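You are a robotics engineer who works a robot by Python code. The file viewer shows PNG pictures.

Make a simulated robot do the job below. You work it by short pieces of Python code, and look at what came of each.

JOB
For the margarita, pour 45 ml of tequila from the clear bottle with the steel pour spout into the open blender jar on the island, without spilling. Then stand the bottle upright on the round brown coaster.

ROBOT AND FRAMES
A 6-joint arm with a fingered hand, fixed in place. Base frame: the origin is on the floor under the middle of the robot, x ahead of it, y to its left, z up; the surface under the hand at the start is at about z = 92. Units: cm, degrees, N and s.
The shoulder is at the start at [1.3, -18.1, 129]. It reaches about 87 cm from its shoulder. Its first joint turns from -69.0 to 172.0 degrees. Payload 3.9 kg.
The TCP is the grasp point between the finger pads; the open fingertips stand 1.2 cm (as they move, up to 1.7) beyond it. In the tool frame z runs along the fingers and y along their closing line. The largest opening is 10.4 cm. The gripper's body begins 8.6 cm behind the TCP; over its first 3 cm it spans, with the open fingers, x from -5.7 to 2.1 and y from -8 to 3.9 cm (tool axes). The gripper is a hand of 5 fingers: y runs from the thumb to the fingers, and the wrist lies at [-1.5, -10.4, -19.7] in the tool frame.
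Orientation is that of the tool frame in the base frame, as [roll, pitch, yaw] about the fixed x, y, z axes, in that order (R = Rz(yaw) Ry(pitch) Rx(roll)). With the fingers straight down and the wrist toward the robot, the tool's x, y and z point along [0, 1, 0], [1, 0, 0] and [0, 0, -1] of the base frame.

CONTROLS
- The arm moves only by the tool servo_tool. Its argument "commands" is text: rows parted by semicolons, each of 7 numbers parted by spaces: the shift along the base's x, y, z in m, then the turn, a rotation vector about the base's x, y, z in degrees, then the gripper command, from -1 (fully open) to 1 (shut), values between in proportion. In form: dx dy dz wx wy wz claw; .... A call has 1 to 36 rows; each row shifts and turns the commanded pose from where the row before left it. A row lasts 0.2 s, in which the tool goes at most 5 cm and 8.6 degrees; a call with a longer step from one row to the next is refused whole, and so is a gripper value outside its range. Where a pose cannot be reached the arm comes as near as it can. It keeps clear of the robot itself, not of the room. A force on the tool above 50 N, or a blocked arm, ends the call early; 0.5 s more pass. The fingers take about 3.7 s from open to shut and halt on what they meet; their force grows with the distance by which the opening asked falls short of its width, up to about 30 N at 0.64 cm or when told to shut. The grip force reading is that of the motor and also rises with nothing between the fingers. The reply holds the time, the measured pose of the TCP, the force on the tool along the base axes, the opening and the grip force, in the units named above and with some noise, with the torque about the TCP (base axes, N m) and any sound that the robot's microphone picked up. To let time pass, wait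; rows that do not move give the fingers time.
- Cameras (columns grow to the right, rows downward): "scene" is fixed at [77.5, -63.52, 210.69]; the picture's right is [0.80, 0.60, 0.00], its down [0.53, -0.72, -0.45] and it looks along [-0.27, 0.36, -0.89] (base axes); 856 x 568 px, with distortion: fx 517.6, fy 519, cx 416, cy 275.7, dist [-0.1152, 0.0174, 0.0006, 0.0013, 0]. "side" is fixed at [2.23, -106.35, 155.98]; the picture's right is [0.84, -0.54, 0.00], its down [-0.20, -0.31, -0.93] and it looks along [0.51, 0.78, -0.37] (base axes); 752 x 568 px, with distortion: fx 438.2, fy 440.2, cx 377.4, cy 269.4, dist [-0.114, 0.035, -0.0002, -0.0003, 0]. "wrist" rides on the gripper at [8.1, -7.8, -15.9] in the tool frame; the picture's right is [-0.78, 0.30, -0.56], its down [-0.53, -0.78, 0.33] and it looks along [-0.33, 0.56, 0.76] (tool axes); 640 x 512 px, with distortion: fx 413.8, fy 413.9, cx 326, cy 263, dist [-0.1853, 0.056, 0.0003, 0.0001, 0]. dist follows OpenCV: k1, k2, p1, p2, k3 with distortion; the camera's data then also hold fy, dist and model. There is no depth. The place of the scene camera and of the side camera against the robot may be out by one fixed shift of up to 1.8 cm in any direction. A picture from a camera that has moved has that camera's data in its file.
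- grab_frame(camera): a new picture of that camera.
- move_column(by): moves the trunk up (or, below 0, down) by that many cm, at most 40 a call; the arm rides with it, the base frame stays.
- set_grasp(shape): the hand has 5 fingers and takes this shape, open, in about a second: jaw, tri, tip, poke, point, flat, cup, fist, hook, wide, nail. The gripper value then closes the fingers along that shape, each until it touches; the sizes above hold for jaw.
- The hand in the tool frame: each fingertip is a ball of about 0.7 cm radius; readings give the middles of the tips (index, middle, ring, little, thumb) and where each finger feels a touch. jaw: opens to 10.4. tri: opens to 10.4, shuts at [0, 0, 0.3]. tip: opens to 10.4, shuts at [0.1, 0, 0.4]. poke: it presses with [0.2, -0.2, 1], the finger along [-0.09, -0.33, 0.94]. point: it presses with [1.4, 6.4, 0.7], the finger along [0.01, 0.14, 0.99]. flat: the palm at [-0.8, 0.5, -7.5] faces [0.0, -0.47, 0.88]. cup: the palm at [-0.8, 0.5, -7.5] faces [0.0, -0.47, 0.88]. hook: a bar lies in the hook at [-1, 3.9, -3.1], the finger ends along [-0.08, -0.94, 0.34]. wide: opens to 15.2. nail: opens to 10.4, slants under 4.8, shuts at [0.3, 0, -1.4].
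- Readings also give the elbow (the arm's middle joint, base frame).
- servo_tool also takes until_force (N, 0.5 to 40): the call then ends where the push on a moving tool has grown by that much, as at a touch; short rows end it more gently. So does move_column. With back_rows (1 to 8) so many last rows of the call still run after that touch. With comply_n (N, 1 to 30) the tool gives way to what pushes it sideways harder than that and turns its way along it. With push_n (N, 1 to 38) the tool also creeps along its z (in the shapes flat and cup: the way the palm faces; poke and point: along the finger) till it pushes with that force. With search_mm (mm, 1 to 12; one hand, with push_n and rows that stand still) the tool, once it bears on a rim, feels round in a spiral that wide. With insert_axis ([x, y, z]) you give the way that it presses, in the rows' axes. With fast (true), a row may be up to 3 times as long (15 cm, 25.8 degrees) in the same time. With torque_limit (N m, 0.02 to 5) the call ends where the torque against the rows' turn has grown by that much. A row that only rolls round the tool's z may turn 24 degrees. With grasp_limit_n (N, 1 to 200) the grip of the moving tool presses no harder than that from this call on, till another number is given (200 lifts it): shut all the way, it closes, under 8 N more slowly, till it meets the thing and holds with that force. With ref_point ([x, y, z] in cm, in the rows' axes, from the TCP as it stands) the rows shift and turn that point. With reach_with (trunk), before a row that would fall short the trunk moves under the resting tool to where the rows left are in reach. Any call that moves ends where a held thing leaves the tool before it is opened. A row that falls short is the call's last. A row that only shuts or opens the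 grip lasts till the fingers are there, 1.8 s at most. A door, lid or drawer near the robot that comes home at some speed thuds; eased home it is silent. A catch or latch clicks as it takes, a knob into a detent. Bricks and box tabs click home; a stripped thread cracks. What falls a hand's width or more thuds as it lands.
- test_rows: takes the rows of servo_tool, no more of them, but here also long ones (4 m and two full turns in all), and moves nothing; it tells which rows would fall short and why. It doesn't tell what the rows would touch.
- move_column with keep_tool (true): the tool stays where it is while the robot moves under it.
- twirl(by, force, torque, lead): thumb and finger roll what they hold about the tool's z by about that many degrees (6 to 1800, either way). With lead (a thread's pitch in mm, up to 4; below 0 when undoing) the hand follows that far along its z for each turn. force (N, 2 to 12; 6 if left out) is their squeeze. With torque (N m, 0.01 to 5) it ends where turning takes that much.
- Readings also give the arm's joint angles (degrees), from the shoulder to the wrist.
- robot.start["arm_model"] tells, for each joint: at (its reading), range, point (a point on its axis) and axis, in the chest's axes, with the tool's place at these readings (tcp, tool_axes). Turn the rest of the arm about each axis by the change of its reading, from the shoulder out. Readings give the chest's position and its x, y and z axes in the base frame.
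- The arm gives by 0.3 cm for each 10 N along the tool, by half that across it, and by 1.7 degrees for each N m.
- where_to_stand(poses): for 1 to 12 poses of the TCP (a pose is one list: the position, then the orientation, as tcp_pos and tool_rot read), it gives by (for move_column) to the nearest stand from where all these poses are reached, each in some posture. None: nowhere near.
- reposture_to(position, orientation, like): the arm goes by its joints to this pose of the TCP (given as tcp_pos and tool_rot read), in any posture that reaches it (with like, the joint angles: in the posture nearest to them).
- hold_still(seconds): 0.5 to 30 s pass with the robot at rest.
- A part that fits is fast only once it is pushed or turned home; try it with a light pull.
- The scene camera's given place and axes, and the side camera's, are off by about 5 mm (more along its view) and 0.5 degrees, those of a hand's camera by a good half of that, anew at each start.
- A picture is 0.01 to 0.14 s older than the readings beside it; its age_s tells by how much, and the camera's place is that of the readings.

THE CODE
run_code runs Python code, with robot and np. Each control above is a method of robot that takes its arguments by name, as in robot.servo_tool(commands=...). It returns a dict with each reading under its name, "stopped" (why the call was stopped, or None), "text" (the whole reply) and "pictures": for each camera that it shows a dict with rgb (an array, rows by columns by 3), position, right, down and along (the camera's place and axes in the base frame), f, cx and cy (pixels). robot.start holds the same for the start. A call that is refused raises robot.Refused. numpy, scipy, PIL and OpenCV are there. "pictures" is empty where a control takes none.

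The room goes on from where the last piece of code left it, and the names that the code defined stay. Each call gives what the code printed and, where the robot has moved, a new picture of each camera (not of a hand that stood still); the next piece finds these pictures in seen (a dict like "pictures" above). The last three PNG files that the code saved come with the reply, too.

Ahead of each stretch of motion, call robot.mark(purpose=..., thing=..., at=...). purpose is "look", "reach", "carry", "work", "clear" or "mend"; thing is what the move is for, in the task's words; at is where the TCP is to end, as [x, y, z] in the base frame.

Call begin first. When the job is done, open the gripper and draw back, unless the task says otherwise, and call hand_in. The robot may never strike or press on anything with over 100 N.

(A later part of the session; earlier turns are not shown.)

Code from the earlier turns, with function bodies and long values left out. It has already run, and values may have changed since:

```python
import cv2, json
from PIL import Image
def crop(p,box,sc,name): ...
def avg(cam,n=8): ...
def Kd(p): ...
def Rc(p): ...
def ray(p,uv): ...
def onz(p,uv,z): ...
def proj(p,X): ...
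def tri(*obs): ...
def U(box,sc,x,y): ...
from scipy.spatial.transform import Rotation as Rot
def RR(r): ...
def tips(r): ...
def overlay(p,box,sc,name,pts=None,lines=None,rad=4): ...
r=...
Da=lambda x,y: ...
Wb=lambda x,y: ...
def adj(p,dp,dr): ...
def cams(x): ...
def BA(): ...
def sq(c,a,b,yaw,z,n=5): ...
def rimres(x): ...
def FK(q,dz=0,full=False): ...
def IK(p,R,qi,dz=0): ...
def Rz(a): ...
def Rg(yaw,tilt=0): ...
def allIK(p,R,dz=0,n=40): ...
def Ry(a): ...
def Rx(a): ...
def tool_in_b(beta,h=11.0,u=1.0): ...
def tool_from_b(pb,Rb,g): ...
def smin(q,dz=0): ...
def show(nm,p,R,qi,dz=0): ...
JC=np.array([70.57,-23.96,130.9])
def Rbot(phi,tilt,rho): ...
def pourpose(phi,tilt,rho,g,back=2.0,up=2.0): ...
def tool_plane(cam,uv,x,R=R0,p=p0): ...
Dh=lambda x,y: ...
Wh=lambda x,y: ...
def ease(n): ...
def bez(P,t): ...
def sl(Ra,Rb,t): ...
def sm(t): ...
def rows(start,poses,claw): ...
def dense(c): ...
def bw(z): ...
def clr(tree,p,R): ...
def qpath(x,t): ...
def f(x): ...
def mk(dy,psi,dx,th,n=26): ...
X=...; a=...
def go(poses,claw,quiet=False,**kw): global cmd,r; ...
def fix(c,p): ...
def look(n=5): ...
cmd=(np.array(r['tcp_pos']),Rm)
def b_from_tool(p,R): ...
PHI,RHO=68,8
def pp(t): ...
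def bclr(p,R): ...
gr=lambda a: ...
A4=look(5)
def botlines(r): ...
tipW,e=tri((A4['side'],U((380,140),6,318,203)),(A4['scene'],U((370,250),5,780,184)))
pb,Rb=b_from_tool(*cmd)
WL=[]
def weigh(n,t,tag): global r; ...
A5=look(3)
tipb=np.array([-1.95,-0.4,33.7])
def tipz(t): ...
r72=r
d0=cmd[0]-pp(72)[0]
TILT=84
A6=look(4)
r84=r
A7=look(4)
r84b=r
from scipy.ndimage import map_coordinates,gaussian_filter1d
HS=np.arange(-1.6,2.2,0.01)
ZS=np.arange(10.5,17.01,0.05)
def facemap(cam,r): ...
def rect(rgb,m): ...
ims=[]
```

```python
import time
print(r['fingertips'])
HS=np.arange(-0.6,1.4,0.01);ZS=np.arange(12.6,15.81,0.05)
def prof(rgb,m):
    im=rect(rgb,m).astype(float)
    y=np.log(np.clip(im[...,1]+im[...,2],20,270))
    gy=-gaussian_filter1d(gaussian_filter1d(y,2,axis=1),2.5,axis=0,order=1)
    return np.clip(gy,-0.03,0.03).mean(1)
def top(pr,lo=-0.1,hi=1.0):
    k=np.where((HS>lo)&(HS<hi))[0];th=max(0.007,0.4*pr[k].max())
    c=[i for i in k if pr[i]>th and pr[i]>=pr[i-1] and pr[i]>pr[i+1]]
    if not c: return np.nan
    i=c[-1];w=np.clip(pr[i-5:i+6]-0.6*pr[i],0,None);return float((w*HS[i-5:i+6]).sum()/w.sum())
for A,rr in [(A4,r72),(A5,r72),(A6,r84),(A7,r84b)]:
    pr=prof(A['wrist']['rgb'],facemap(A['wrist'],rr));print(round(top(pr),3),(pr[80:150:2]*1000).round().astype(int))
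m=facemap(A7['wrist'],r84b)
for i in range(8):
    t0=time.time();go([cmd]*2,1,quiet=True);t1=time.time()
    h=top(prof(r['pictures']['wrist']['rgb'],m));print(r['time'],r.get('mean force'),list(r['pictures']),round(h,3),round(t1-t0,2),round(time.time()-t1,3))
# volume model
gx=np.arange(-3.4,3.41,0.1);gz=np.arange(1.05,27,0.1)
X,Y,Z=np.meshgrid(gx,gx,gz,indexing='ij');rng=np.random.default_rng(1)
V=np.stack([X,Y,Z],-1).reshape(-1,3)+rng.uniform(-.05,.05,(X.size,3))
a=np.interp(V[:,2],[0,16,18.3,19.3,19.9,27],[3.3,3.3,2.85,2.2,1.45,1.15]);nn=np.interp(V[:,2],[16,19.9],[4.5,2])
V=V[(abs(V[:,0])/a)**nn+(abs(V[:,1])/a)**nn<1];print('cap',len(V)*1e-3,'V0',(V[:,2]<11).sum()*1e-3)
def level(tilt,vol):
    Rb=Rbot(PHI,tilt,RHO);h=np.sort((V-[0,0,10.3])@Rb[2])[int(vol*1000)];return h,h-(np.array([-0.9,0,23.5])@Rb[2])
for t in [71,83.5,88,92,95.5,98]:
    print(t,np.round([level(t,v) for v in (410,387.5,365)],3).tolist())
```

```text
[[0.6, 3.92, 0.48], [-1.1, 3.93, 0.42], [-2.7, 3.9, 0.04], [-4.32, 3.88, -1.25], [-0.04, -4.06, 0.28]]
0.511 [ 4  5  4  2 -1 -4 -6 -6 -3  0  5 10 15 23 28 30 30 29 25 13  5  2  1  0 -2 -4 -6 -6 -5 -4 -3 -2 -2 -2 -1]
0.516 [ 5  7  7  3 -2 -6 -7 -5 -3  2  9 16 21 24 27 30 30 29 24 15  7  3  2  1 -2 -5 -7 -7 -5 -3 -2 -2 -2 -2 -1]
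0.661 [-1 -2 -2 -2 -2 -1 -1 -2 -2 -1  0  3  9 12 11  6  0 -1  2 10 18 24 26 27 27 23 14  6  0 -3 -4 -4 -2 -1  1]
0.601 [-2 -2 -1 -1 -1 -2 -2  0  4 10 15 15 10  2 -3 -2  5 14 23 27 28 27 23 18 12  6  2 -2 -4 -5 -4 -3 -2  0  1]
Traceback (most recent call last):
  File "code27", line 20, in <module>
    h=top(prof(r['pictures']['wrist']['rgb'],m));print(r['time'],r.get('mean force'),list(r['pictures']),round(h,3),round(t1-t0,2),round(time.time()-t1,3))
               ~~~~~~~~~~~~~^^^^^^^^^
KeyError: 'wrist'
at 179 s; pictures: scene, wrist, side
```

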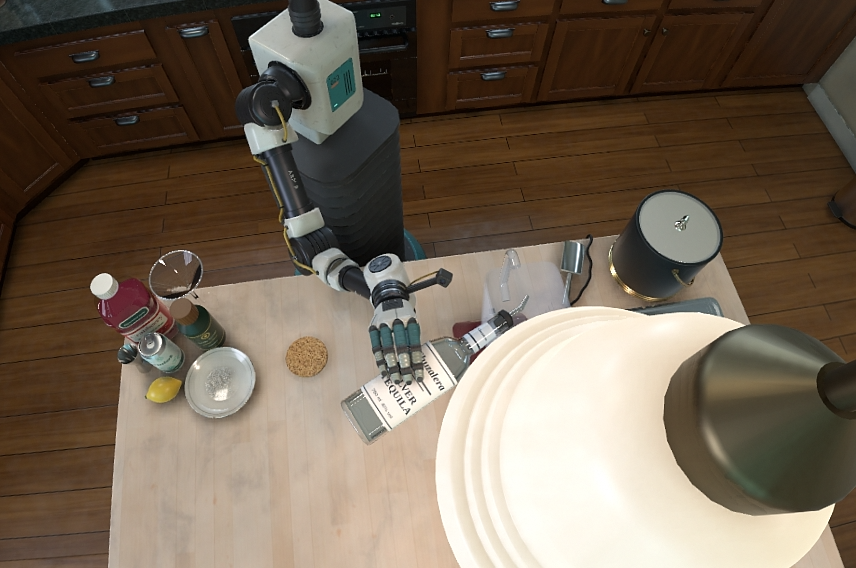

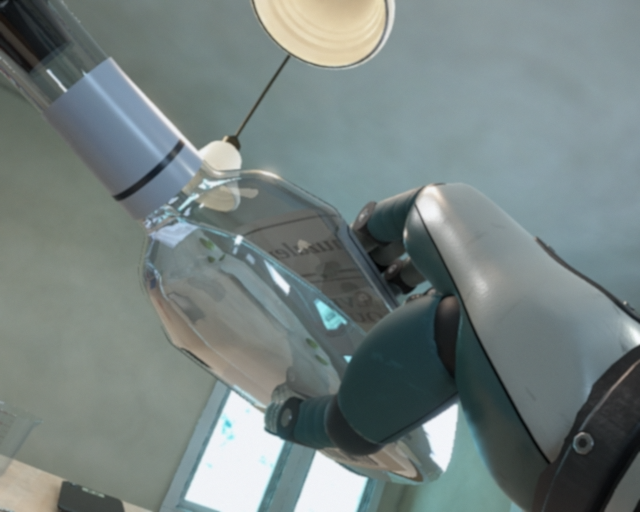

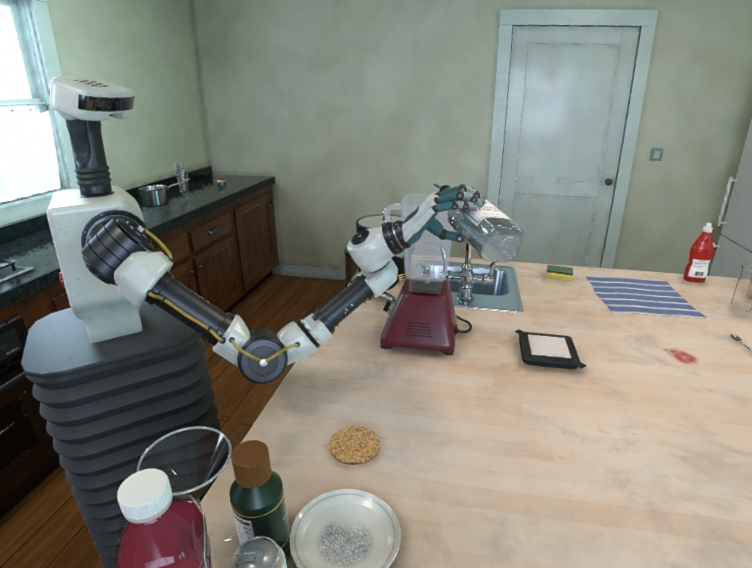

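```python
ST=[]
for i in range(30):
    r=robot.hold_still(seconds=0.5);WL.append(('84',r['time'],0.5,r['mean force']))
    fr=robot.grab_frame(camera='wrist');im=fr['pictures']['wrist']['rgb']
    ST.append((r['time'],im,r))
print(fr.keys())
ref=gr(A6['wrist']['rgb']).astype(np.float32)
FB={'neckTop':(90,48,125,83),'ringTop':(165,130,200,165),'ringBot':(103,185,135,215),'shoulder':(240,158,300,186),'corner':(312,195,350,228),'low':(165,330,205,372)}
def feats(im,ref=ref,keys=FB):
    G=gr(im).astype(np.float32);o=[]
    for k in keys:
        x0,y0,x1,y1=FB[k];c=cv2.matchTemplate(G[y0-12:y1+12,x0-12:x1+12],ref[y0:y1,x0:x1],cv2.TM_CCOEFF_NORMED)
        j,i=np.unravel_index(c[1:-1,1:-1].argmax(),(23,23));i+=1;j+=1
        pk=lambda a,b,d:0.5*(a-d)/(a-2*b+d-1e-9)
        o+=[i-12+pk(*c[j,i-1:i+2]),j-12+pk(*c[j-1:j+2,i])]
    return np.array(o)
for t,im,rr in ST: print(t,rr['mean force'][2],round(top(prof(im,m)),3),feats(im).round(1))
for A in (A6,A7): print(round(top(prof(A['wrist']['rgb'],m)),3),feats(A['wrist']['rgb']).round(1))
F=np.array([x[2]['mean force'] for x in ST]);print(F.mean(0),F.std(0))
gx=np.arange(-3.4,3.41,0.1);gz=np.arange(1.05,27,0.1)
X,Y,Z=np.meshgrid(gx,gx,gz,indexing='ij');rng=np.random.default_rng(1)
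V=np.stack([X,Y,Z],-1).reshape(-1,3)+rng.uniform(-.05,.05,(X.size,3))
a=np.interp(V[:,2],[0,16,18.3,19.3,19.9,27],[3.3,3.3,2.85,2.2,1.45,1.15]);nn=np.interp(V[:,2],[16,19.9],[4.5,2])
V=V[(abs(V[:,0])/a)**nn+(abs(V[:,1])/a)**nn<1];print('cap',len(V)*1e-3,'V0',(V[:,2]<11).sum()*1e-3)
def level(tilt,vol):
    Rb=Rbot(PHI,tilt,RHO);h=np.sort((V-[0,0,10.3])@Rb[2])[int(vol*1000)];return h,h-(np.array([-0.9,0,23.5])@Rb[2])
for t in [71,83.5,88,92,95.5,98]:
    print(t,np.round([level(t,v) for v in (410,387.5,365)],3).tolist())
```

```text
dict_keys(['stopped', 'text', 'taken', 'pictures'])
179.4 -9.19 0.55 [-1.1 -2.5 -2.3 -2.8 -1.7 -3.9 -0.3 -1.1 -1.5 -1.2 -2.2 -1.8]
179.9 -8.98 0.568 [-1.3 -1.1 -2.4 -1.7 -1.6 -2.6 -0.6 -0.8 -0.9 -0.2 -2.8 -2.1]
180.4 -9.1 0.569 [-1.2 -1.1 -2.4 -1.7 -1.6 -2.6 -0.5 -0.8 -0.9 -0.2 -2.8 -2.1]
180.9 -8.98 0.569 [-1.3 -1.1 -2.4 -1.7 -1.5 -2.5 -0.6 -0.7 -0.9 -0.2 -2.8 -2.1]
181.5 -9.02 0.596 [-4.2  3.8 -3.2  2.7 -2.4  2.9 -0.6  1.9 -1.3  1.2 -0.3  2.1]
182.0 -9.21 0.598 [-4.1  3.7 -3.1  2.6 -2.4  2.9 -0.6  1.9 -1.3  1.1 -0.3  2.1]
182.5 -9.25 0.598 [-4.1  3.8 -3.1  2.6 -2.4  2.9 -0.6  1.9 -1.3  1.1 -0.3  2.1]
183.0 -9.0 0.598 [-4.1  3.8 -3.1  2.6 -2.4  2.9 -0.6  1.9 -1.3  1.1 -0.3  2.1]
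183.5 -9.63 0.594 [-3.8  2.2 -2.8  1.6 -2.6  2.  -0.7  1.2 -1.   0.8 -1.   1. ]
184.0 -8.91 0.589 [-3.8  2.1 -2.8  1.6 -2.6  1.9 -0.7  1.2 -1.   0.8 -1.   1. ]
184.5 -9.41 0.589 [-3.8  2.1 -2.8  1.6 -2.6  1.9 -0.7  1.2 -0.9  0.8 -1.   1. ]
185.0 -9.17 0.589 [-3.8  2.1 -2.8  1.6 -2.6  2.  -0.7  1.2 -0.9  0.8 -1.   1. ]
185.5 -9.0 0.589 [-3.8  2.2 -2.8  1.6 -2.6  1.9 -0.7  1.2 -0.9  0.8 -1.   1. ]
186.1 -9.0 0.589 [-3.8  2.1 -2.8  1.6 -2.6  2.  -0.7  1.2 -1.   0.8 -1.   1. ]
186.6 -8.83 0.589 [-3.8  2.2 -2.8  1.6 -2.6  2.  -0.7  1.2 -0.9  0.8 -1.   1. ]
187.1 -8.79 0.59 [-3.8  2.1 -2.8  1.6 -2.6  2.  -0.7  1.2 -0.9  0.8 -1.   1. ]
187.6 -8.73 0.589 [-3.8  2.1 -2.8  1.6 -2.6  2.  -0.7  1.2 -1.   0.8 -1.   1. ]
188.1 -9.15 0.59 [-3.8  2.1 -2.8  1.6 -2.6  2.  -0.7  1.2 -1.   0.8 -1.   1. ]
188.6 -8.9 0.59 [-3.8  2.2 -2.8  1.6 -2.6  1.9 -0.7  1.2 -1.   0.8 -1.   1. ]
189.1 -9.34 0.589 [-3.8  2.1 -2.8  1.6 -2.6  2.  -0.7  1.2 -1.   0.8 -1.   1. ]
189.6 -8.67 0.589 [-3.8  2.2 -2.8  1.6 -2.6  1.9 -0.7  1.2 -1.   0.8 -1.   1. ]
190.1 -9.08 0.589 [-3.8  2.2 -2.8  1.6 -2.6  2.  -0.7  1.2 -1.   0.8 -1.   1. ]
190.6 -9.24 0.589 [-3.8  2.1 -2.8  1.6 -2.6  1.9 -0.7  1.2 -0.9  0.8 -1.   1. ]
191.2 -9.15 0.589 [-3.8  2.1 -2.8  1.6 -2.6  1.9 -0.7  1.2 -1.   0.8 -1.   1. ]
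191.7 -9.25 0.589 [-3.8  2.1 -2.8  1.6 -2.6  1.9 -0.7  1.2 -1.   0.8 -1.   1. ]
192.2 -9.25 0.589 [-3.8  2.1 -2.8  1.6 -2.6  2.  -0.7  1.2 -1.   0.8 -1.   1. ]
192.7 -8.65 0.589 [-3.8  2.1 -2.8  1.6 -2.6  2.  -0.7  1.2 -0.9  0.8 -1.   1. ]
193.2 -9.15 0.59 [-3.8  2.2 -2.8  1.6 -2.6  2.  -0.7  1.2 -1.   0.8 -1.   1. ]
193.7 -8.91 0.589 [-3.8  2.1 -2.8  1.6 -2.6  2.  -0.7  1.2 -1.   0.8 -1.   1. ]
194.2 -9.11 0.589 [-3.8  2.1 -2.8  1.6 -2.6  2.  -0.7  1.2 -1.   0.8 -1.   1. ]
0.651 [-0.  0.  0. -0. -0.  0.  0.  0. -0. -0. -0. -0.]
0.601 [-4.6  2.7 -3.7  1.7 -2.9  2.  -0.8  1.2 -2.1  0.2 -0.8  0.9]
[ 0.01  0.03 -9.07] [0.19 0.22 0.22]
cap 761.006 V0 409.536
71 [[0.309, -7.46], [0.109, -7.66], [-0.088, -7.858]]
83.5 [[0.36, -2.425], [0.185, -2.6], [0.006, -2.779]]
88 [[0.267, -0.678], [0.105, -0.84], [-0.057, -1.003]]
92 [[0.16, 0.855], [-0.003, 0.692], [-0.165, 0.53]]
95.5 [[0.11, 2.238], [-0.067, 2.06], [-0.241, 1.887]]
98 [[0.114, 3.261], [-0.071, 3.075], [-0.254, 2.893]]
at 194 s; pictures: scene, wrist, side
```

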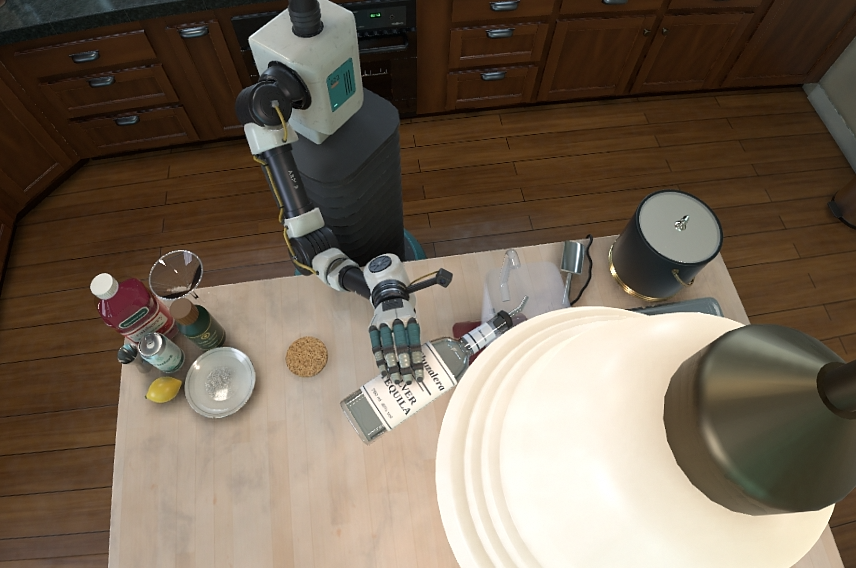

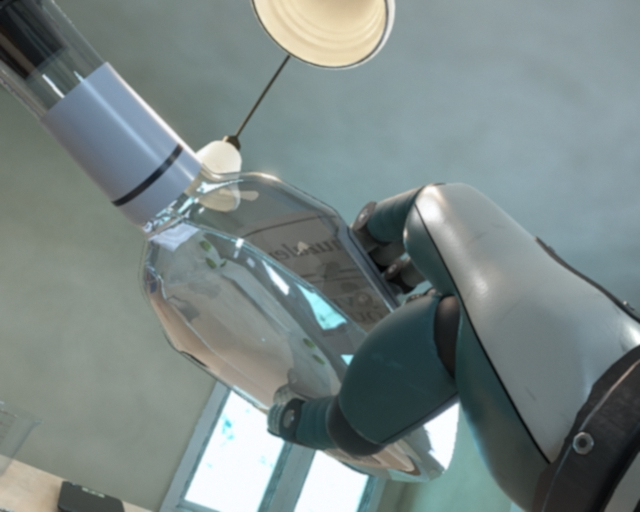

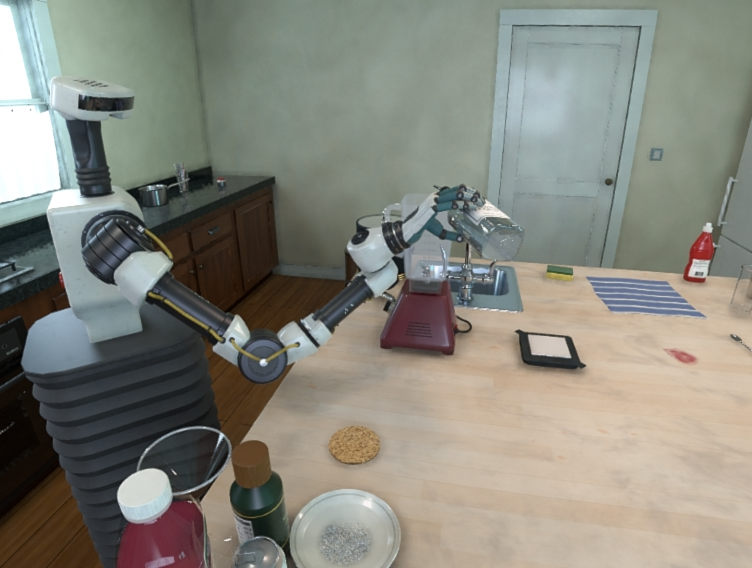

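```python
w=np.array([(x[2],x[3][2]) for x in WL]);W0=(w[:,0]*w[:,1]).sum()/w[:,0].sum();print('baseline',W0,w[:,0].sum())
NPML=0.0095
def tilt_to(t1,n,quiet=True):
    global TILT
    go([pp(TILT+(t1-TILT)*t) for t in ease(n)],1,quiet=quiet);TILT=t1
def wcam(p,R):
    # wrist camera for a given tool pose
    c=A7['wrist'];Rr=R@RR(r84b).T;q=dict(c);q['position']=Rr@(c['position']-r84b['tcp_pos'])+p
    for k in ['right','down','along']: q[k]=Rr@c[k]
    return q
def mapfor(t):
    p,R=pp(t);return facemap(wcam(p,R),{'tcp_pos':p,'tool_rot':Rot.from_matrix(R).as_euler('xyz',degrees=True)})
MAPS={t:mapfor(t) for t in (96,100,104,108)}
PL=[];EXTRA=[];why=None;done=0.0;t_start=r['time']
try:
    for tl in (96,100,104,108):
        tilt_to(tl,7 if tl==96 else 3);ta=r['time'];ts_=[];hs_=[];fs=[]
        if r['stopped']: why='stopped';break
        while True:
            im=robot.grab_frame(camera='wrist')['pictures']['wrist']['rgb'];h=top(prof(im,MAPS[tl]),-0.4,0.85)
            ts_.append(r['time']-ta);hs_.append(h);PL.append((tl,r['time'],h,r.get('mean force'),im,r))
            Tn=ts_[-1]
            if np.isnan(h) and Tn>0.9: why='no level';break
            if len(hs_)>=2:
                dt=Tn/(len(hs_)-1);v=128*(np.nanmax(hs_[:3])-h);Qe=v/Tn
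                if done+v+Qe*(1.6+0.5*dt)>=34 and (len(hs_)>=3 or v>9): why='level';break
                if np.nanmax(hs_)-hs_[0]>0.1 and Tn>0.9: why='tracker jump';break
                u=np.array([x[0] for x in fs]);y=np.array([x[1] for x in fs]);Qf=(u*y).sum()/(u*u).sum();sQ=23/np.sqrt((u*u).sum())
                if (Qf-1.3*sQ)*(Tn+1.6)>36: why='force';break
                if Tn>=3 and Qe<1.2:
                    if y.mean()>done+15: why='force doubt'
                    done+=max(v,0);break
                if Tn>22: why='time';break
                if len(hs_)==3 and Qe<9:
                    EXTRA.append({c:robot.grab_frame(camera=c)['pictures'][c]['rgb'] for c in ('scene','side')})
            r=robot.hold_still(seconds=0.5);fs.append((r['time']-ta+0.55,(r['mean force'][2]-W0)/NPML))
        if why: break
finally:
    t_back=r['time'];tilt_to(84,6 if TILT<=100 else 8,quiet=False)
print(why,t_start,t_back)
for x in PL: print(x[0],x[1],round(x[2],3),x[3])
print(PL[min(2,len(PL)-1)][5]['text'])
k=np.linspace(0,len(PL)-1,min(8,len(PL))).round().astype(int)
Image.fromarray(np.hstack([cv2.resize(rect(PL[i][4],MAPS[PL[i][0]])[::-1],(160,800)) for i in k])).save('a.png')
if EXTRA:
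    crop(EXTRA[-1]['side'],(380,140,540,300),6,'b.png');crop(EXTRA[-1]['scene'],(440,250,590,380),7,'c.png')
```

```text
baseline -9.012388535031846 157.0
time: 200.2
tcp_pos: [63.54, -46.49, 131.81]
tool_rot: [100.0, -3.0, 48.1]
ft_force: [-0.6, 0.7, -9.1]
moment: [0.15, -0.02, -0.01]
opening: 5.7
grip_force: 30.0
shape: jaw
fingertips: [[0.6, 3.92, 0.48], [-1.1, 3.93, 0.42], [-2.67, 3.85, 0.15], [-4.32, 3.88, -1.25], [0.01, -4.14, 0.29]]
touch: [[0.54, 3.52, 0.41], [-1.03, 3.5, 0.37], [-2.59, 3.38, 0.22], -, [0.03, -3.74, 0.26]]
joint angles: [38.8, 22.4, 0.0, 82.6, -73.8, -35.0, 77.3]
elbow: [22.79, -30.71, 106.47]
joints allow a turn about the tool's z of: [130.0, -20.0]
trunk travel left (down, up): [-39.2, 6.5]
chest position: [-2.34, -0.57, 128.84]
chest axes: [[0.9999, 0.0, -0.015], [0.0, 1.0, 0.004], [0.015, -0.004, 0.9999]]
stopped None pos err [ 0.12 -0.14  0.06] rot err [0.4  0.23 0.18]
force 194.2 198.0
96 196.0 0.439 None
96 197.0 0.375 [-0.28, -0.13, -8.97]
96 198.0 0.332 [0.19, -0.04, -8.28]
time: 198.0
tcp_pos: [63.61, -46.73, 135.28]
tool_rot: [95.2, 8.2, 47.8]
ft_force: [0.1, -0.2, -9.6]
mean force: [0.19, -0.04, -8.28]
moment: [0.05, 0.0, 0.02]
opening: 5.7
grip_force: 30.3
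shape: jaw
fingertips: [[0.6, 3.92, 0.48], [-1.1, 3.93, 0.42], [-2.67, 3.85, 0.15], [-4.32, 3.88, -1.25], [0.01, -4.14, 0.29]]
touch: [[0.65, 3.48, 0.39], [-1.07, 3.48, 0.4], [-2.6, 3.39, 0.16], -, [-0.04, -3.72, 0.33]]
joint angles: [40.5, 25.3, 0.0, 82.9, -72.7, -28.1, 67.7]
elbow: [22.75, -32.41, 108.04]
trunk travel left (down, up): [-39.2, 6.5]
chest position: [-2.35, -0.57, 128.84]
chest axes: [[0.9999, 0.0001, -0.015], [0.0, 1.0, 0.004], [0.015, -0.004, 0.9999]]
at 200 s; pictures: scene, wrist, side, a.png
```

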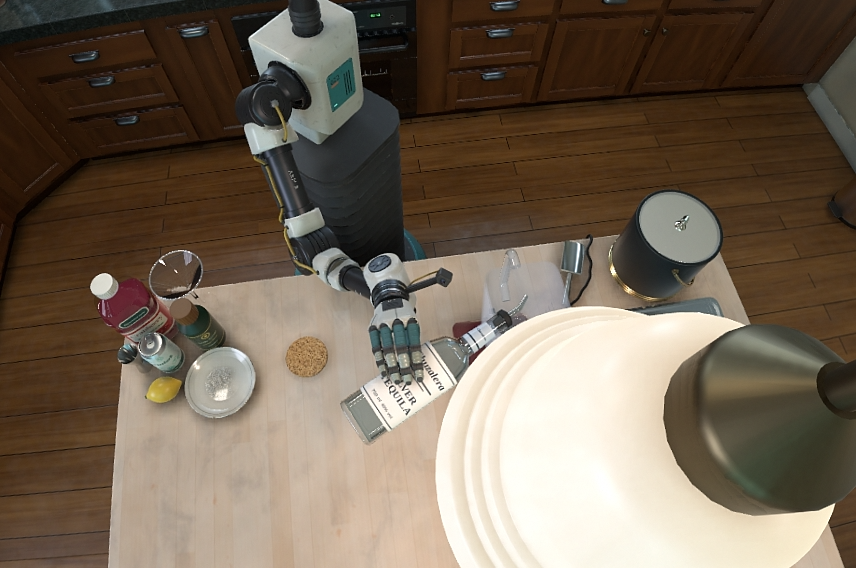

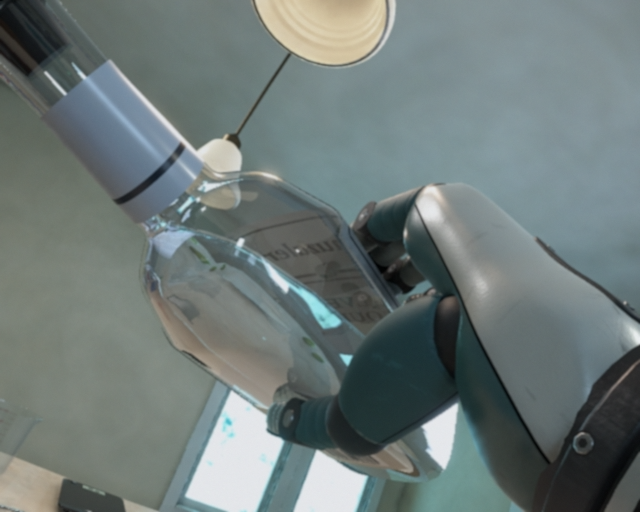

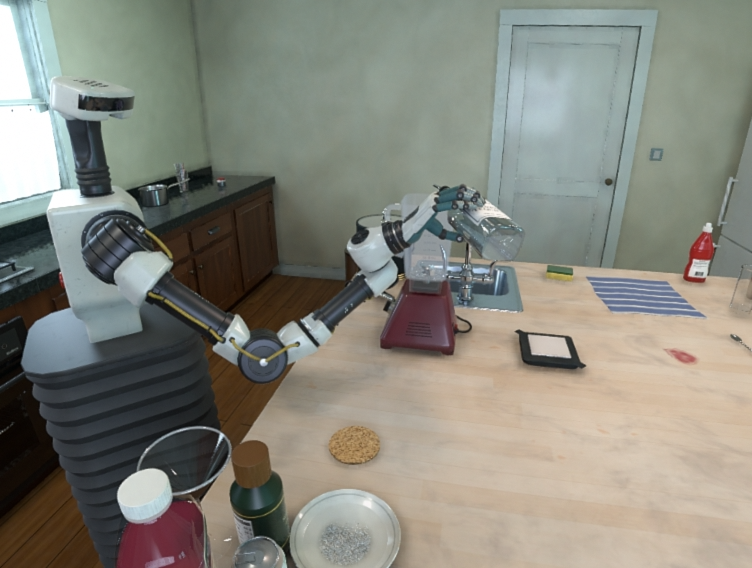

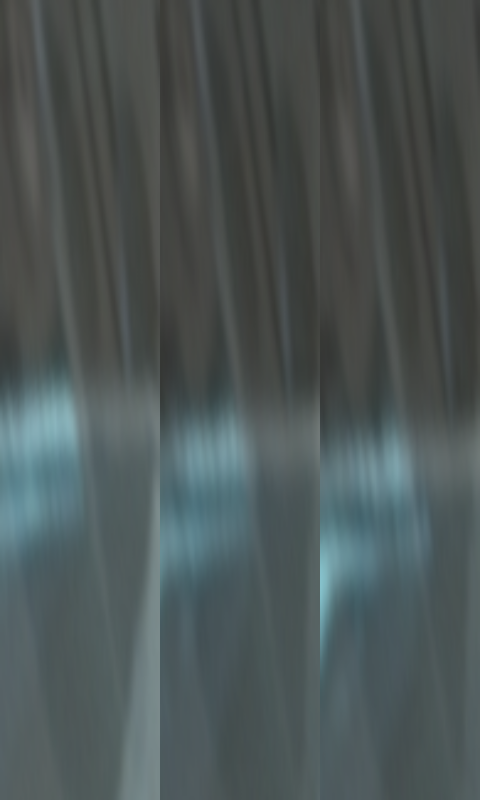

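```python
H1=[]
for i in range(8):
    r=robot.hold_still(seconds=10);WL.append(('p1',r['time'],10,r['mean force']))
    fr=fix('wrist',robot.grab_frame(camera='wrist')['pictures']['wrist'])
    h=top(prof(fr['rgb'],facemap(fr,r)),-0.3,0.9);H1.append((h,fr,r))
    print(r['time'],r['mean force'],round(h,3),round(top(prof(fr['rgb'],m),-0.3,0.9),3),feats(fr['rgb']).round(1))
def Wt(tag):
    w=np.array([(x[2],x[3][2]) for x in WL if x[0] in tag]);return (w[:,0]*w[:,1]).sum()/w[:,0].sum(),0.16/np.sqrt(w[:,0].sum())
W1,s1=Wt(['p1']);print(W1,s1,'ml',(W1-W0)/NPML,'+-',np.hypot(s1,0.013)/NPML)
for x in PL: print(x[1],round(x[2],3),feats(x[4]).round(1))
A8=look(4)
def pair(a,b,box,sc,name):
    Image.fromarray(np.hstack([np.array(Image.fromarray(x['rgb'] if isinstance(x,dict) else x).crop(box).resize((int((box[2]-box[0])*sc),int((box[3]-box[1])*sc)),Image.BICUBIC)) for x in (a,b)])).save(name)
pair(A7['side'],A8['side'],(395,245,460,305),10,'a.png')
pair(A7['side'],A8['side'],(350,170,530,380),3.6,'b.png')
crop(PL[1][4],(0,0,640,512),1.6,'c.png')
```

```text
211.5 [-0.07, 0.04, -8.77] 0.541 0.422 [-1.8  0.1 -1.4  0.4 -1.   0.3 -0.8  0.3 -1.1  0.2 -0.3  1.1]
221.5 [-0.01, 0.06, -8.81] 0.528 0.422 [-1.7  0.1 -1.4  0.4 -1.   0.3 -0.8  0.3 -1.1  0.1 -0.3  1.1]
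231.5 [-0.04, 0.05, -8.85] 0.508 0.406 [-4.2  3.3 -3.5  2.1 -2.5  1.9 -1.2  1.5 -1.3  1.  -0.8  0.9]
241.5 [0.07, -0.03, -8.67] 0.501 0.398 [-3.9  2.2 -3.5  0.9 -2.4  0.9 -1.   1.  -2.2  0.2 -1.9 -0. ]
251.5 [0.03, 0.0, -8.8] 0.516 0.414 [-4.3  3.3 -3.5  1.8 -2.4  2.  -1.2  1.4 -1.3  1.  -1.   1.1]
261.5 [-0.11, 0.03, -8.8] 0.532 0.429 [-1.9  1.6 -1.8  0.7 -1.6  1.  -0.6  0.7 -1.4  0.3  0.1  0.9]
271.5 [-0.02, -0.06, -8.81] 0.516 0.414 [-1.1  0.2 -1.   0.1 -0.8  0.1 -0.7  0.2 -0.9  0.  -1.1  0.1]
281.5 [0.03, 0.02, -8.8] 0.521 0.416 [-1.   0.8 -0.9  0.5 -1.3  0.7 -0.4  0.7  0.1  0.8 -0.1  1. ]
-8.78875 0.017888543819998316 ml 23.540898424404812 +- 2.327720461841682
196.0 0.439 [-4.1  1.3 -3.2  1.2 -2.1  1.2  6.9  3.1 -1.6 -0.2 -6.1 -4. ]
197.0 0.375 [-3.3  1.9 -3.1  1.1 -2.   1.3  7.   3.  -1.5  0.4 -6.1 -4. ]
198.0 0.332 [-3.3  2.  -3.1  1.2 -2.   1.3  7.   3.  -1.5  0.4 -6.1 -4. ]
at 282 s; pictures: scene, wrist, side, a.png, b.png, c.png
```

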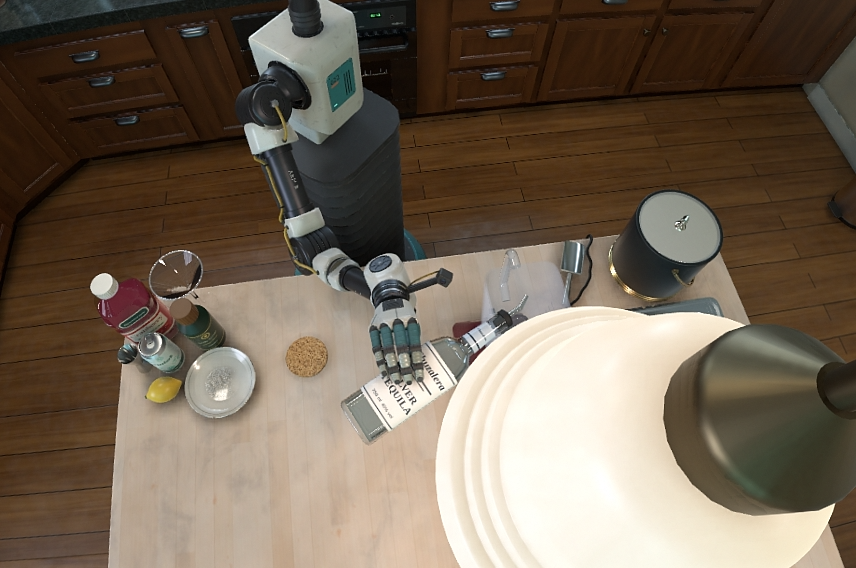

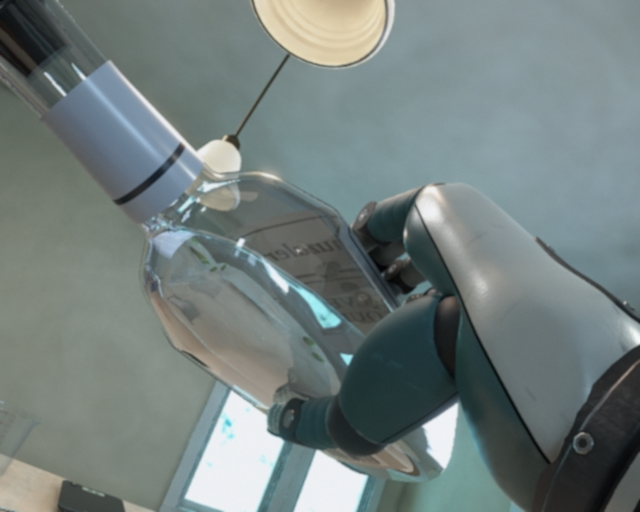

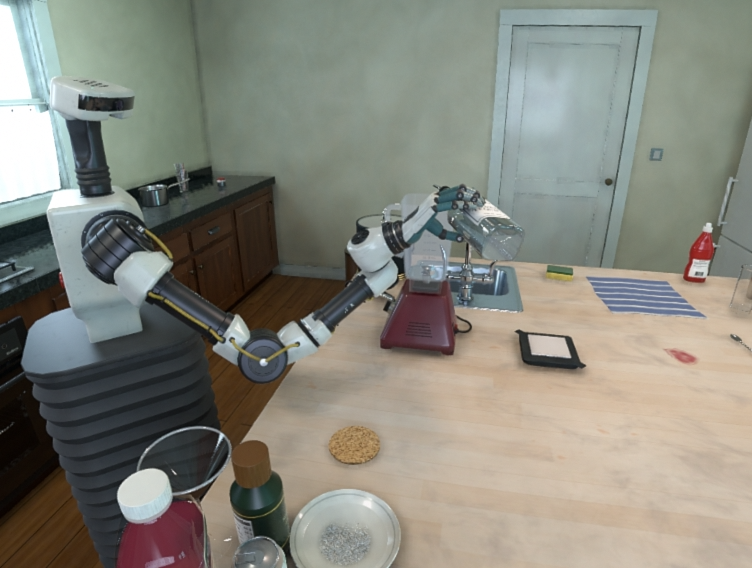

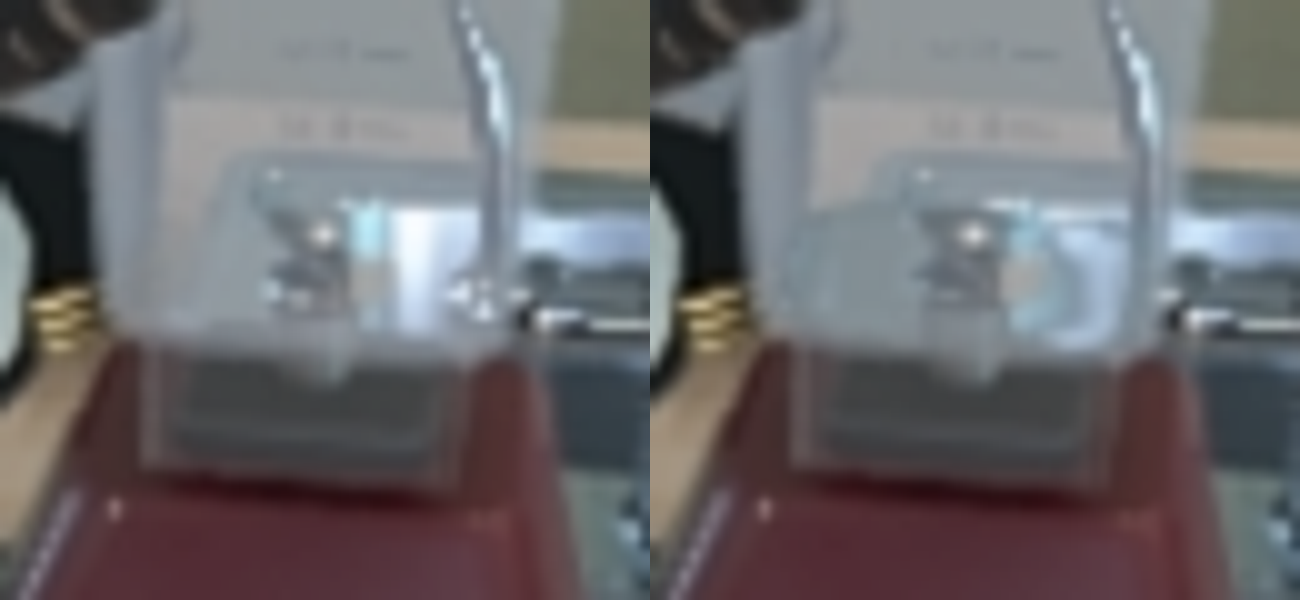

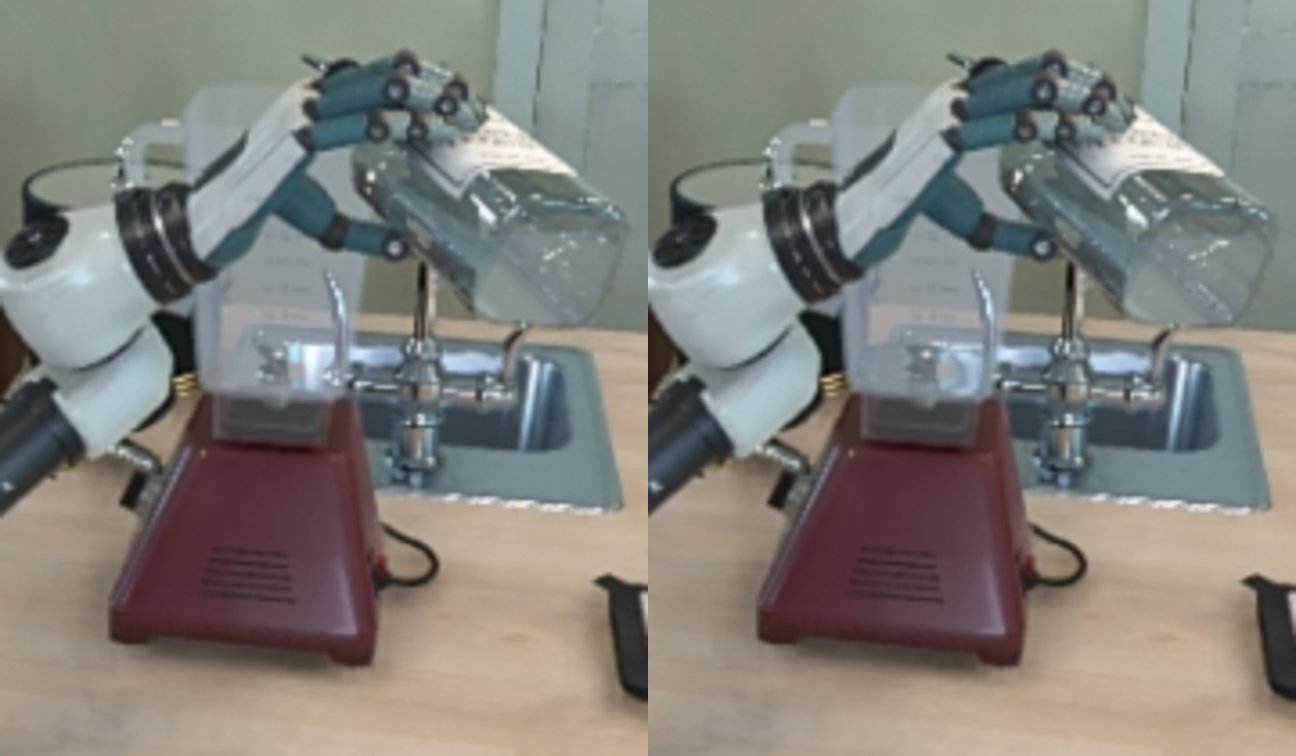

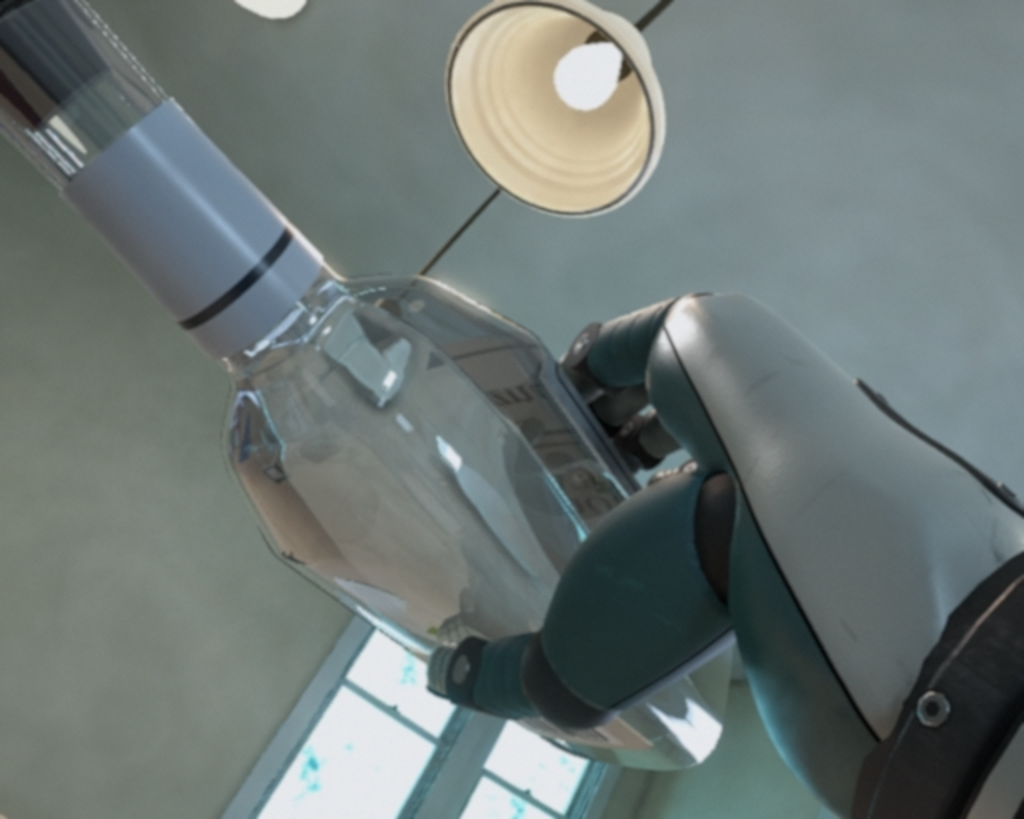

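```python
for i in range(4):
    r=robot.hold_still(seconds=15);WL.append(('p1',r['time'],15,r['mean force']))
    fr=fix('wrist',robot.grab_frame(camera='wrist')['pictures']['wrist']);H1.append((0,fr,r));print(r['mean force'],r['tool_rot'])
W1,s1=Wt(['p1']);print(W1,s1,'ml',(W1-W0)/NPML,'+-',np.hypot(s1,0.013)/NPML)
FB.update({'lamp':(268,40,330,80),'lamp2':(215,115,255,150),'win':(200,440,300,495),'scale':(50,470,110,497),'lampR':(355,14,405,70)})
BK=['lamp','lamp2','win','scale','lampR'];BF=['neckTop','ringTop','ringBot','corner']
ref7=gr(A7['wrist']['rgb']).astype(np.float32)
def camrot(im):
    d=feats(im,ref7,BK).reshape(-1,2);c=np.array([[(FB[k][0]+FB[k][2])/2,(FB[k][1]+FB[k][3])/2] for k in BK])
    a=np.array([ray(A7['wrist'],tuple(u))[1] for u in c]);b=np.array([ray(A7['wrist'],tuple(u))[1] for u in c+d])
    return Rot.align_vectors(a,b,weights=[.3,1,1,1,.3])[0]
def lev(im):
    dR=camrot(im);R=dR.as_matrix()@RR(r84b);p=np.array(r84b['tcp_pos'])
    mm=facemap(wcam(p,R),{'tcp_pos':p,'tool_rot':Rot.from_matrix(R).as_euler('xyz',degrees=True)})
    return top(prof(im,mm),-0.3,0.9),np.degrees(dR.as_rotvec())
pre=[A6['wrist']['rgb'],A7['wrist']['rgb']]+[ST[i][1] for i in (0,2,5,15)]
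post=[x[1]['rgb'] for x in H1]
for nm,L_ in (('pre',pre),('post',post)):
    for im in L_: h,d=lev(im);print(nm,round(h,3),d,feats(im,ref,BF).round(1))
```

```text
[-0.01, 0.03, -8.84] [99.7, -3.0, 48.2]
[-0.03, -0.01, -8.81] [99.7, -3.0, 48.1]
[0.01, -0.04, -8.88] [99.7, -3.0, 48.1]
[-0.03, 0.03, -8.77] [99.7, -3.0, 48.1]
-8.804285714285713 0.013522468075656265 ml 21.905560078540276 +- 1.9745111049776989
pre 0.652 [ 0.01  0.   -0.  ] [-0.  0.  0. -0. -0.  0. -0. -0.]
pre 0.601 [-0. -0.  0.] [-4.6  2.7 -3.7  1.7 -2.9  2.  -2.1  0.2]
pre 0.55 [ 0.  0. -0.] [-1.1 -2.5 -2.3 -2.8 -1.7 -3.9 -1.5 -1.2]
pre 0.569 [0. 0. 0.] [-1.2 -1.1 -2.4 -1.7 -1.6 -2.6 -0.9 -0.2]
pre 0.597 [-0. -0.  0.] [-4.1  3.7 -3.1  2.6 -2.4  2.9 -1.3  1.1]
pre 0.589 [-0. -0.  0.] [-3.8  2.1 -2.8  1.6 -2.6  2.  -0.9  0.8]
post 0.43 [ 0.09 -0.01 -0.06] [-1.8  0.1 -1.4  0.4 -1.   0.3 -1.1  0.2]
post 0.43 [ 0.09 -0.01 -0.06] [-1.7  0.1 -1.4  0.4 -1.   0.3 -1.1  0.1]
post 0.416 [ 0.11 -0.03 -0.04] [-4.2  3.3 -3.5  2.1 -2.5  1.9 -1.3  1. ]
post 0.407 [ 0.1  -0.01 -0.06] [-3.9  2.2 -3.5  0.9 -2.4  0.9 -2.2  0.2]
post 0.423 [ 0.11 -0.03 -0.04] [-4.3  3.3 -3.5  1.8 -2.4  2.  -1.3  1. ]
post 0.438 [ 0.11 -0.02 -0.04] [-1.9  1.6 -1.8  0.7 -1.6  1.  -1.4  0.3]
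post 0.423 [ 0.11 -0.02 -0.04] [-1.1  0.2 -1.   0.1 -0.8  0.1 -0.9  0. ]
post 0.426 [ 0.11 -0.02 -0.04] [-1.   0.8 -0.9  0.5 -1.3  0.7  0.1  0.8]
post 0.419 [ 0.09 -0.01 -0.06] [-2.4  1.4 -1.9  0.8 -1.7  1.1 -1.6 -0. ]
post 0.425 [ 0.11 -0.02 -0.04] [-2.3  1.3 -1.8  0.7 -1.5  1.2 -1.4  0.4]
post 0.456 [ 0.11 -0.02 -0.04] [ 4.3 -3.   3.9 -1.   2.8 -1.   2.3  0.8]
post 0.434 [ 0.11 -0.02 -0.04] [ 0.9 -1.   0.8 -0.3 -0.1 -0.3 -0.1  0.2]
at 342 s; pictures: scene, wrist, side
```

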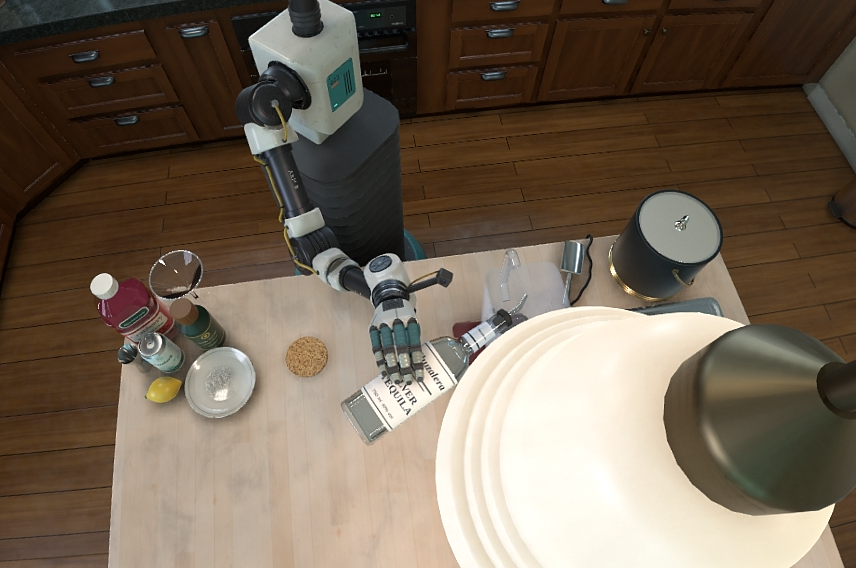

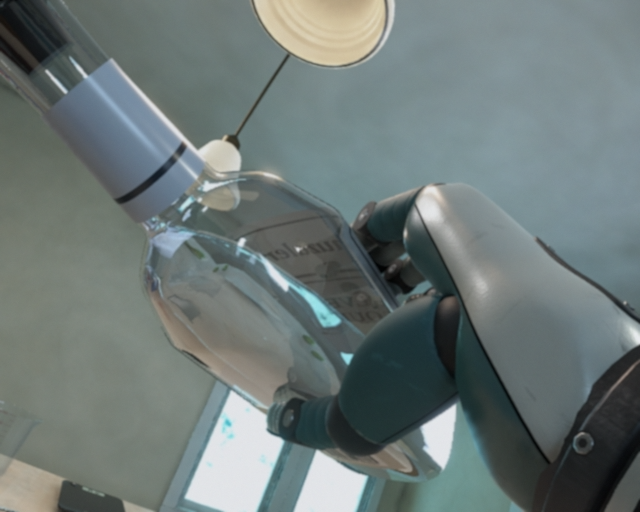

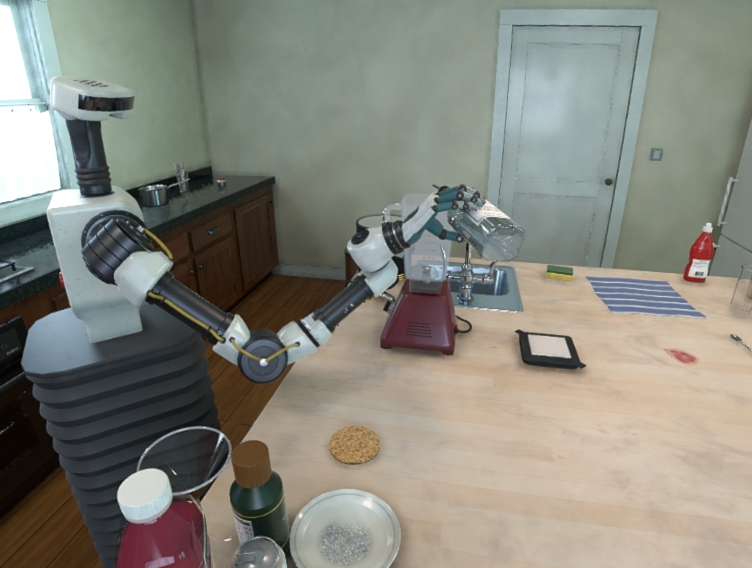

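```python
back=[pp(96-12*t) for t in ease(6)];nz=0
tilt_to(96,7);ta=r['time']
try:
    EX2={c:robot.grab_frame(camera=c)['pictures'][c]['rgb'] for c in ('scene','side')}
    r=robot.hold_still(seconds=0.5);tb=r['time']
    nz=int(max(0,round((4.47-1.9-(tb-ta))/0.2)))
finally:
    go([cmd]*nz+back,1);TILT=84
print('ta',ta,'tb',tb,'nz',nz,'span',r['time']-ta)
robot.hold_still(seconds=2)
H2=[]
for i in range(8):
    r=robot.hold_still(seconds=15);WL.append(('p2',r['time'],15,r['mean force']))
    im=robot.grab_frame(camera='wrist')['pictures']['wrist']['rgb'];H2.append(im);h,d=lev(im)
    print(r['mean force'],round(h,3),d,feats(im,ref,BF).round(1))
W2,s2=Wt(['p2']);print(W2,s2,'ml',(W2-W0)/NPML,'+-',np.hypot(s2,0.013)/NPML)
A9=look(4)
crop(EX2['side'],(380,140,540,300),6,'a.png');crop(EX2['scene'],(440,250,590,380),7,'b.png')
pair(A8['side'],A9['side'],(395,245,460,305),10,'c.png')
```

```text
time: 347.5
tcp_pos: [63.63, -46.56, 131.81]
tool_rot: [99.9, -3.0, 48.0]
ft_force: [0.4, -0.3, -9.9]
moment: [0.15, -0.01, 0.01]
opening: 5.7
grip_force: 29.7
shape: jaw
fingertips: [[0.6, 3.92, 0.48], [-1.09, 3.89, 0.39], [-2.69, 3.81, 0.0], [-4.32, 3.88, -1.25], [0.12, -4.15, 0.27]]
touch: [[0.64, 3.55, 0.33], [-1.07, 3.49, 0.4], [-2.73, 3.38, 0.25], -, [0.03, -3.74, 0.32]]
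joint angles: [38.8, 22.3, 0.0, 82.5, -73.9, -35.1, 77.4]
elbow: [22.66, -30.67, 106.64]
joints allow a turn about the tool's z of: [130.0, -20.0]
trunk travel left (down, up): [-39.2, 6.5]
chest position: [-2.35, -0.55, 128.84]
chest axes: [[0.9999, 0.0001, -0.015], [0.0, 1.0, 0.0038], [0.015, -0.0038, 0.9999]]
stopped None pos err [ 0.21 -0.21  0.06] rot err [0.33 0.15 0.07]
ta 343.2 tb 344.6 nz 6 span 4.300000000000011
[0.0, 0.07, -8.59] 0.266 [ 0.11  0.15 -0.16] [-2.1  2.8 -0.9  2.6 -1.2  3.8 -0.6  0.9]
[-0.03, 0.05, -8.64] 0.268 [ 0.11  0.15 -0.16] [0.3 0.6 0.6 1.3 0.5 2.2 0.8 1.2]
[-0.02, 0.06, -8.6] 0.274 [ 0.11  0.15 -0.16] [ 0.8 -0.6  1.1  0.1  0.4  1.   1.3  0.8]
[0.01, -0.01, -8.59] 0.241 [ 0.12  0.14 -0.16] [-1.6  1.8 -1.8  0.8 -1.3  0.7 -1.7  0. ]
[0.04, 0.03, -8.67] 0.238 [ 0.12  0.15 -0.16] [-0.4  1.4 -0.9  0.4  0.   0.3 -0.2  1. ]
[-0.01, -0.01, -8.62] 0.292 [ 0.12  0.15 -0.16] [ 1.6  0.5  1.2  0.2  0.8  0.6 -0.1  0.2]
[0.01, -0.03, -8.75] 0.307 [ 0.11  0.15 -0.16] [ 5.  -3.8  4.5 -2.   2.9 -1.4  2.2 -0. ]
[0.03, 0.02, -8.58] 0.268 [ 0.12  0.15 -0.16] [ 1.2  0.5  0.4  0.1  0.1  0.7 -0.5  0.4]
-8.629999999999999 0.01460593486680443 ml 40.25142474019442 +- 2.0582469299736794
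at 470 s; pictures: scene, wrist, side, a.png, b.png, c.png
```

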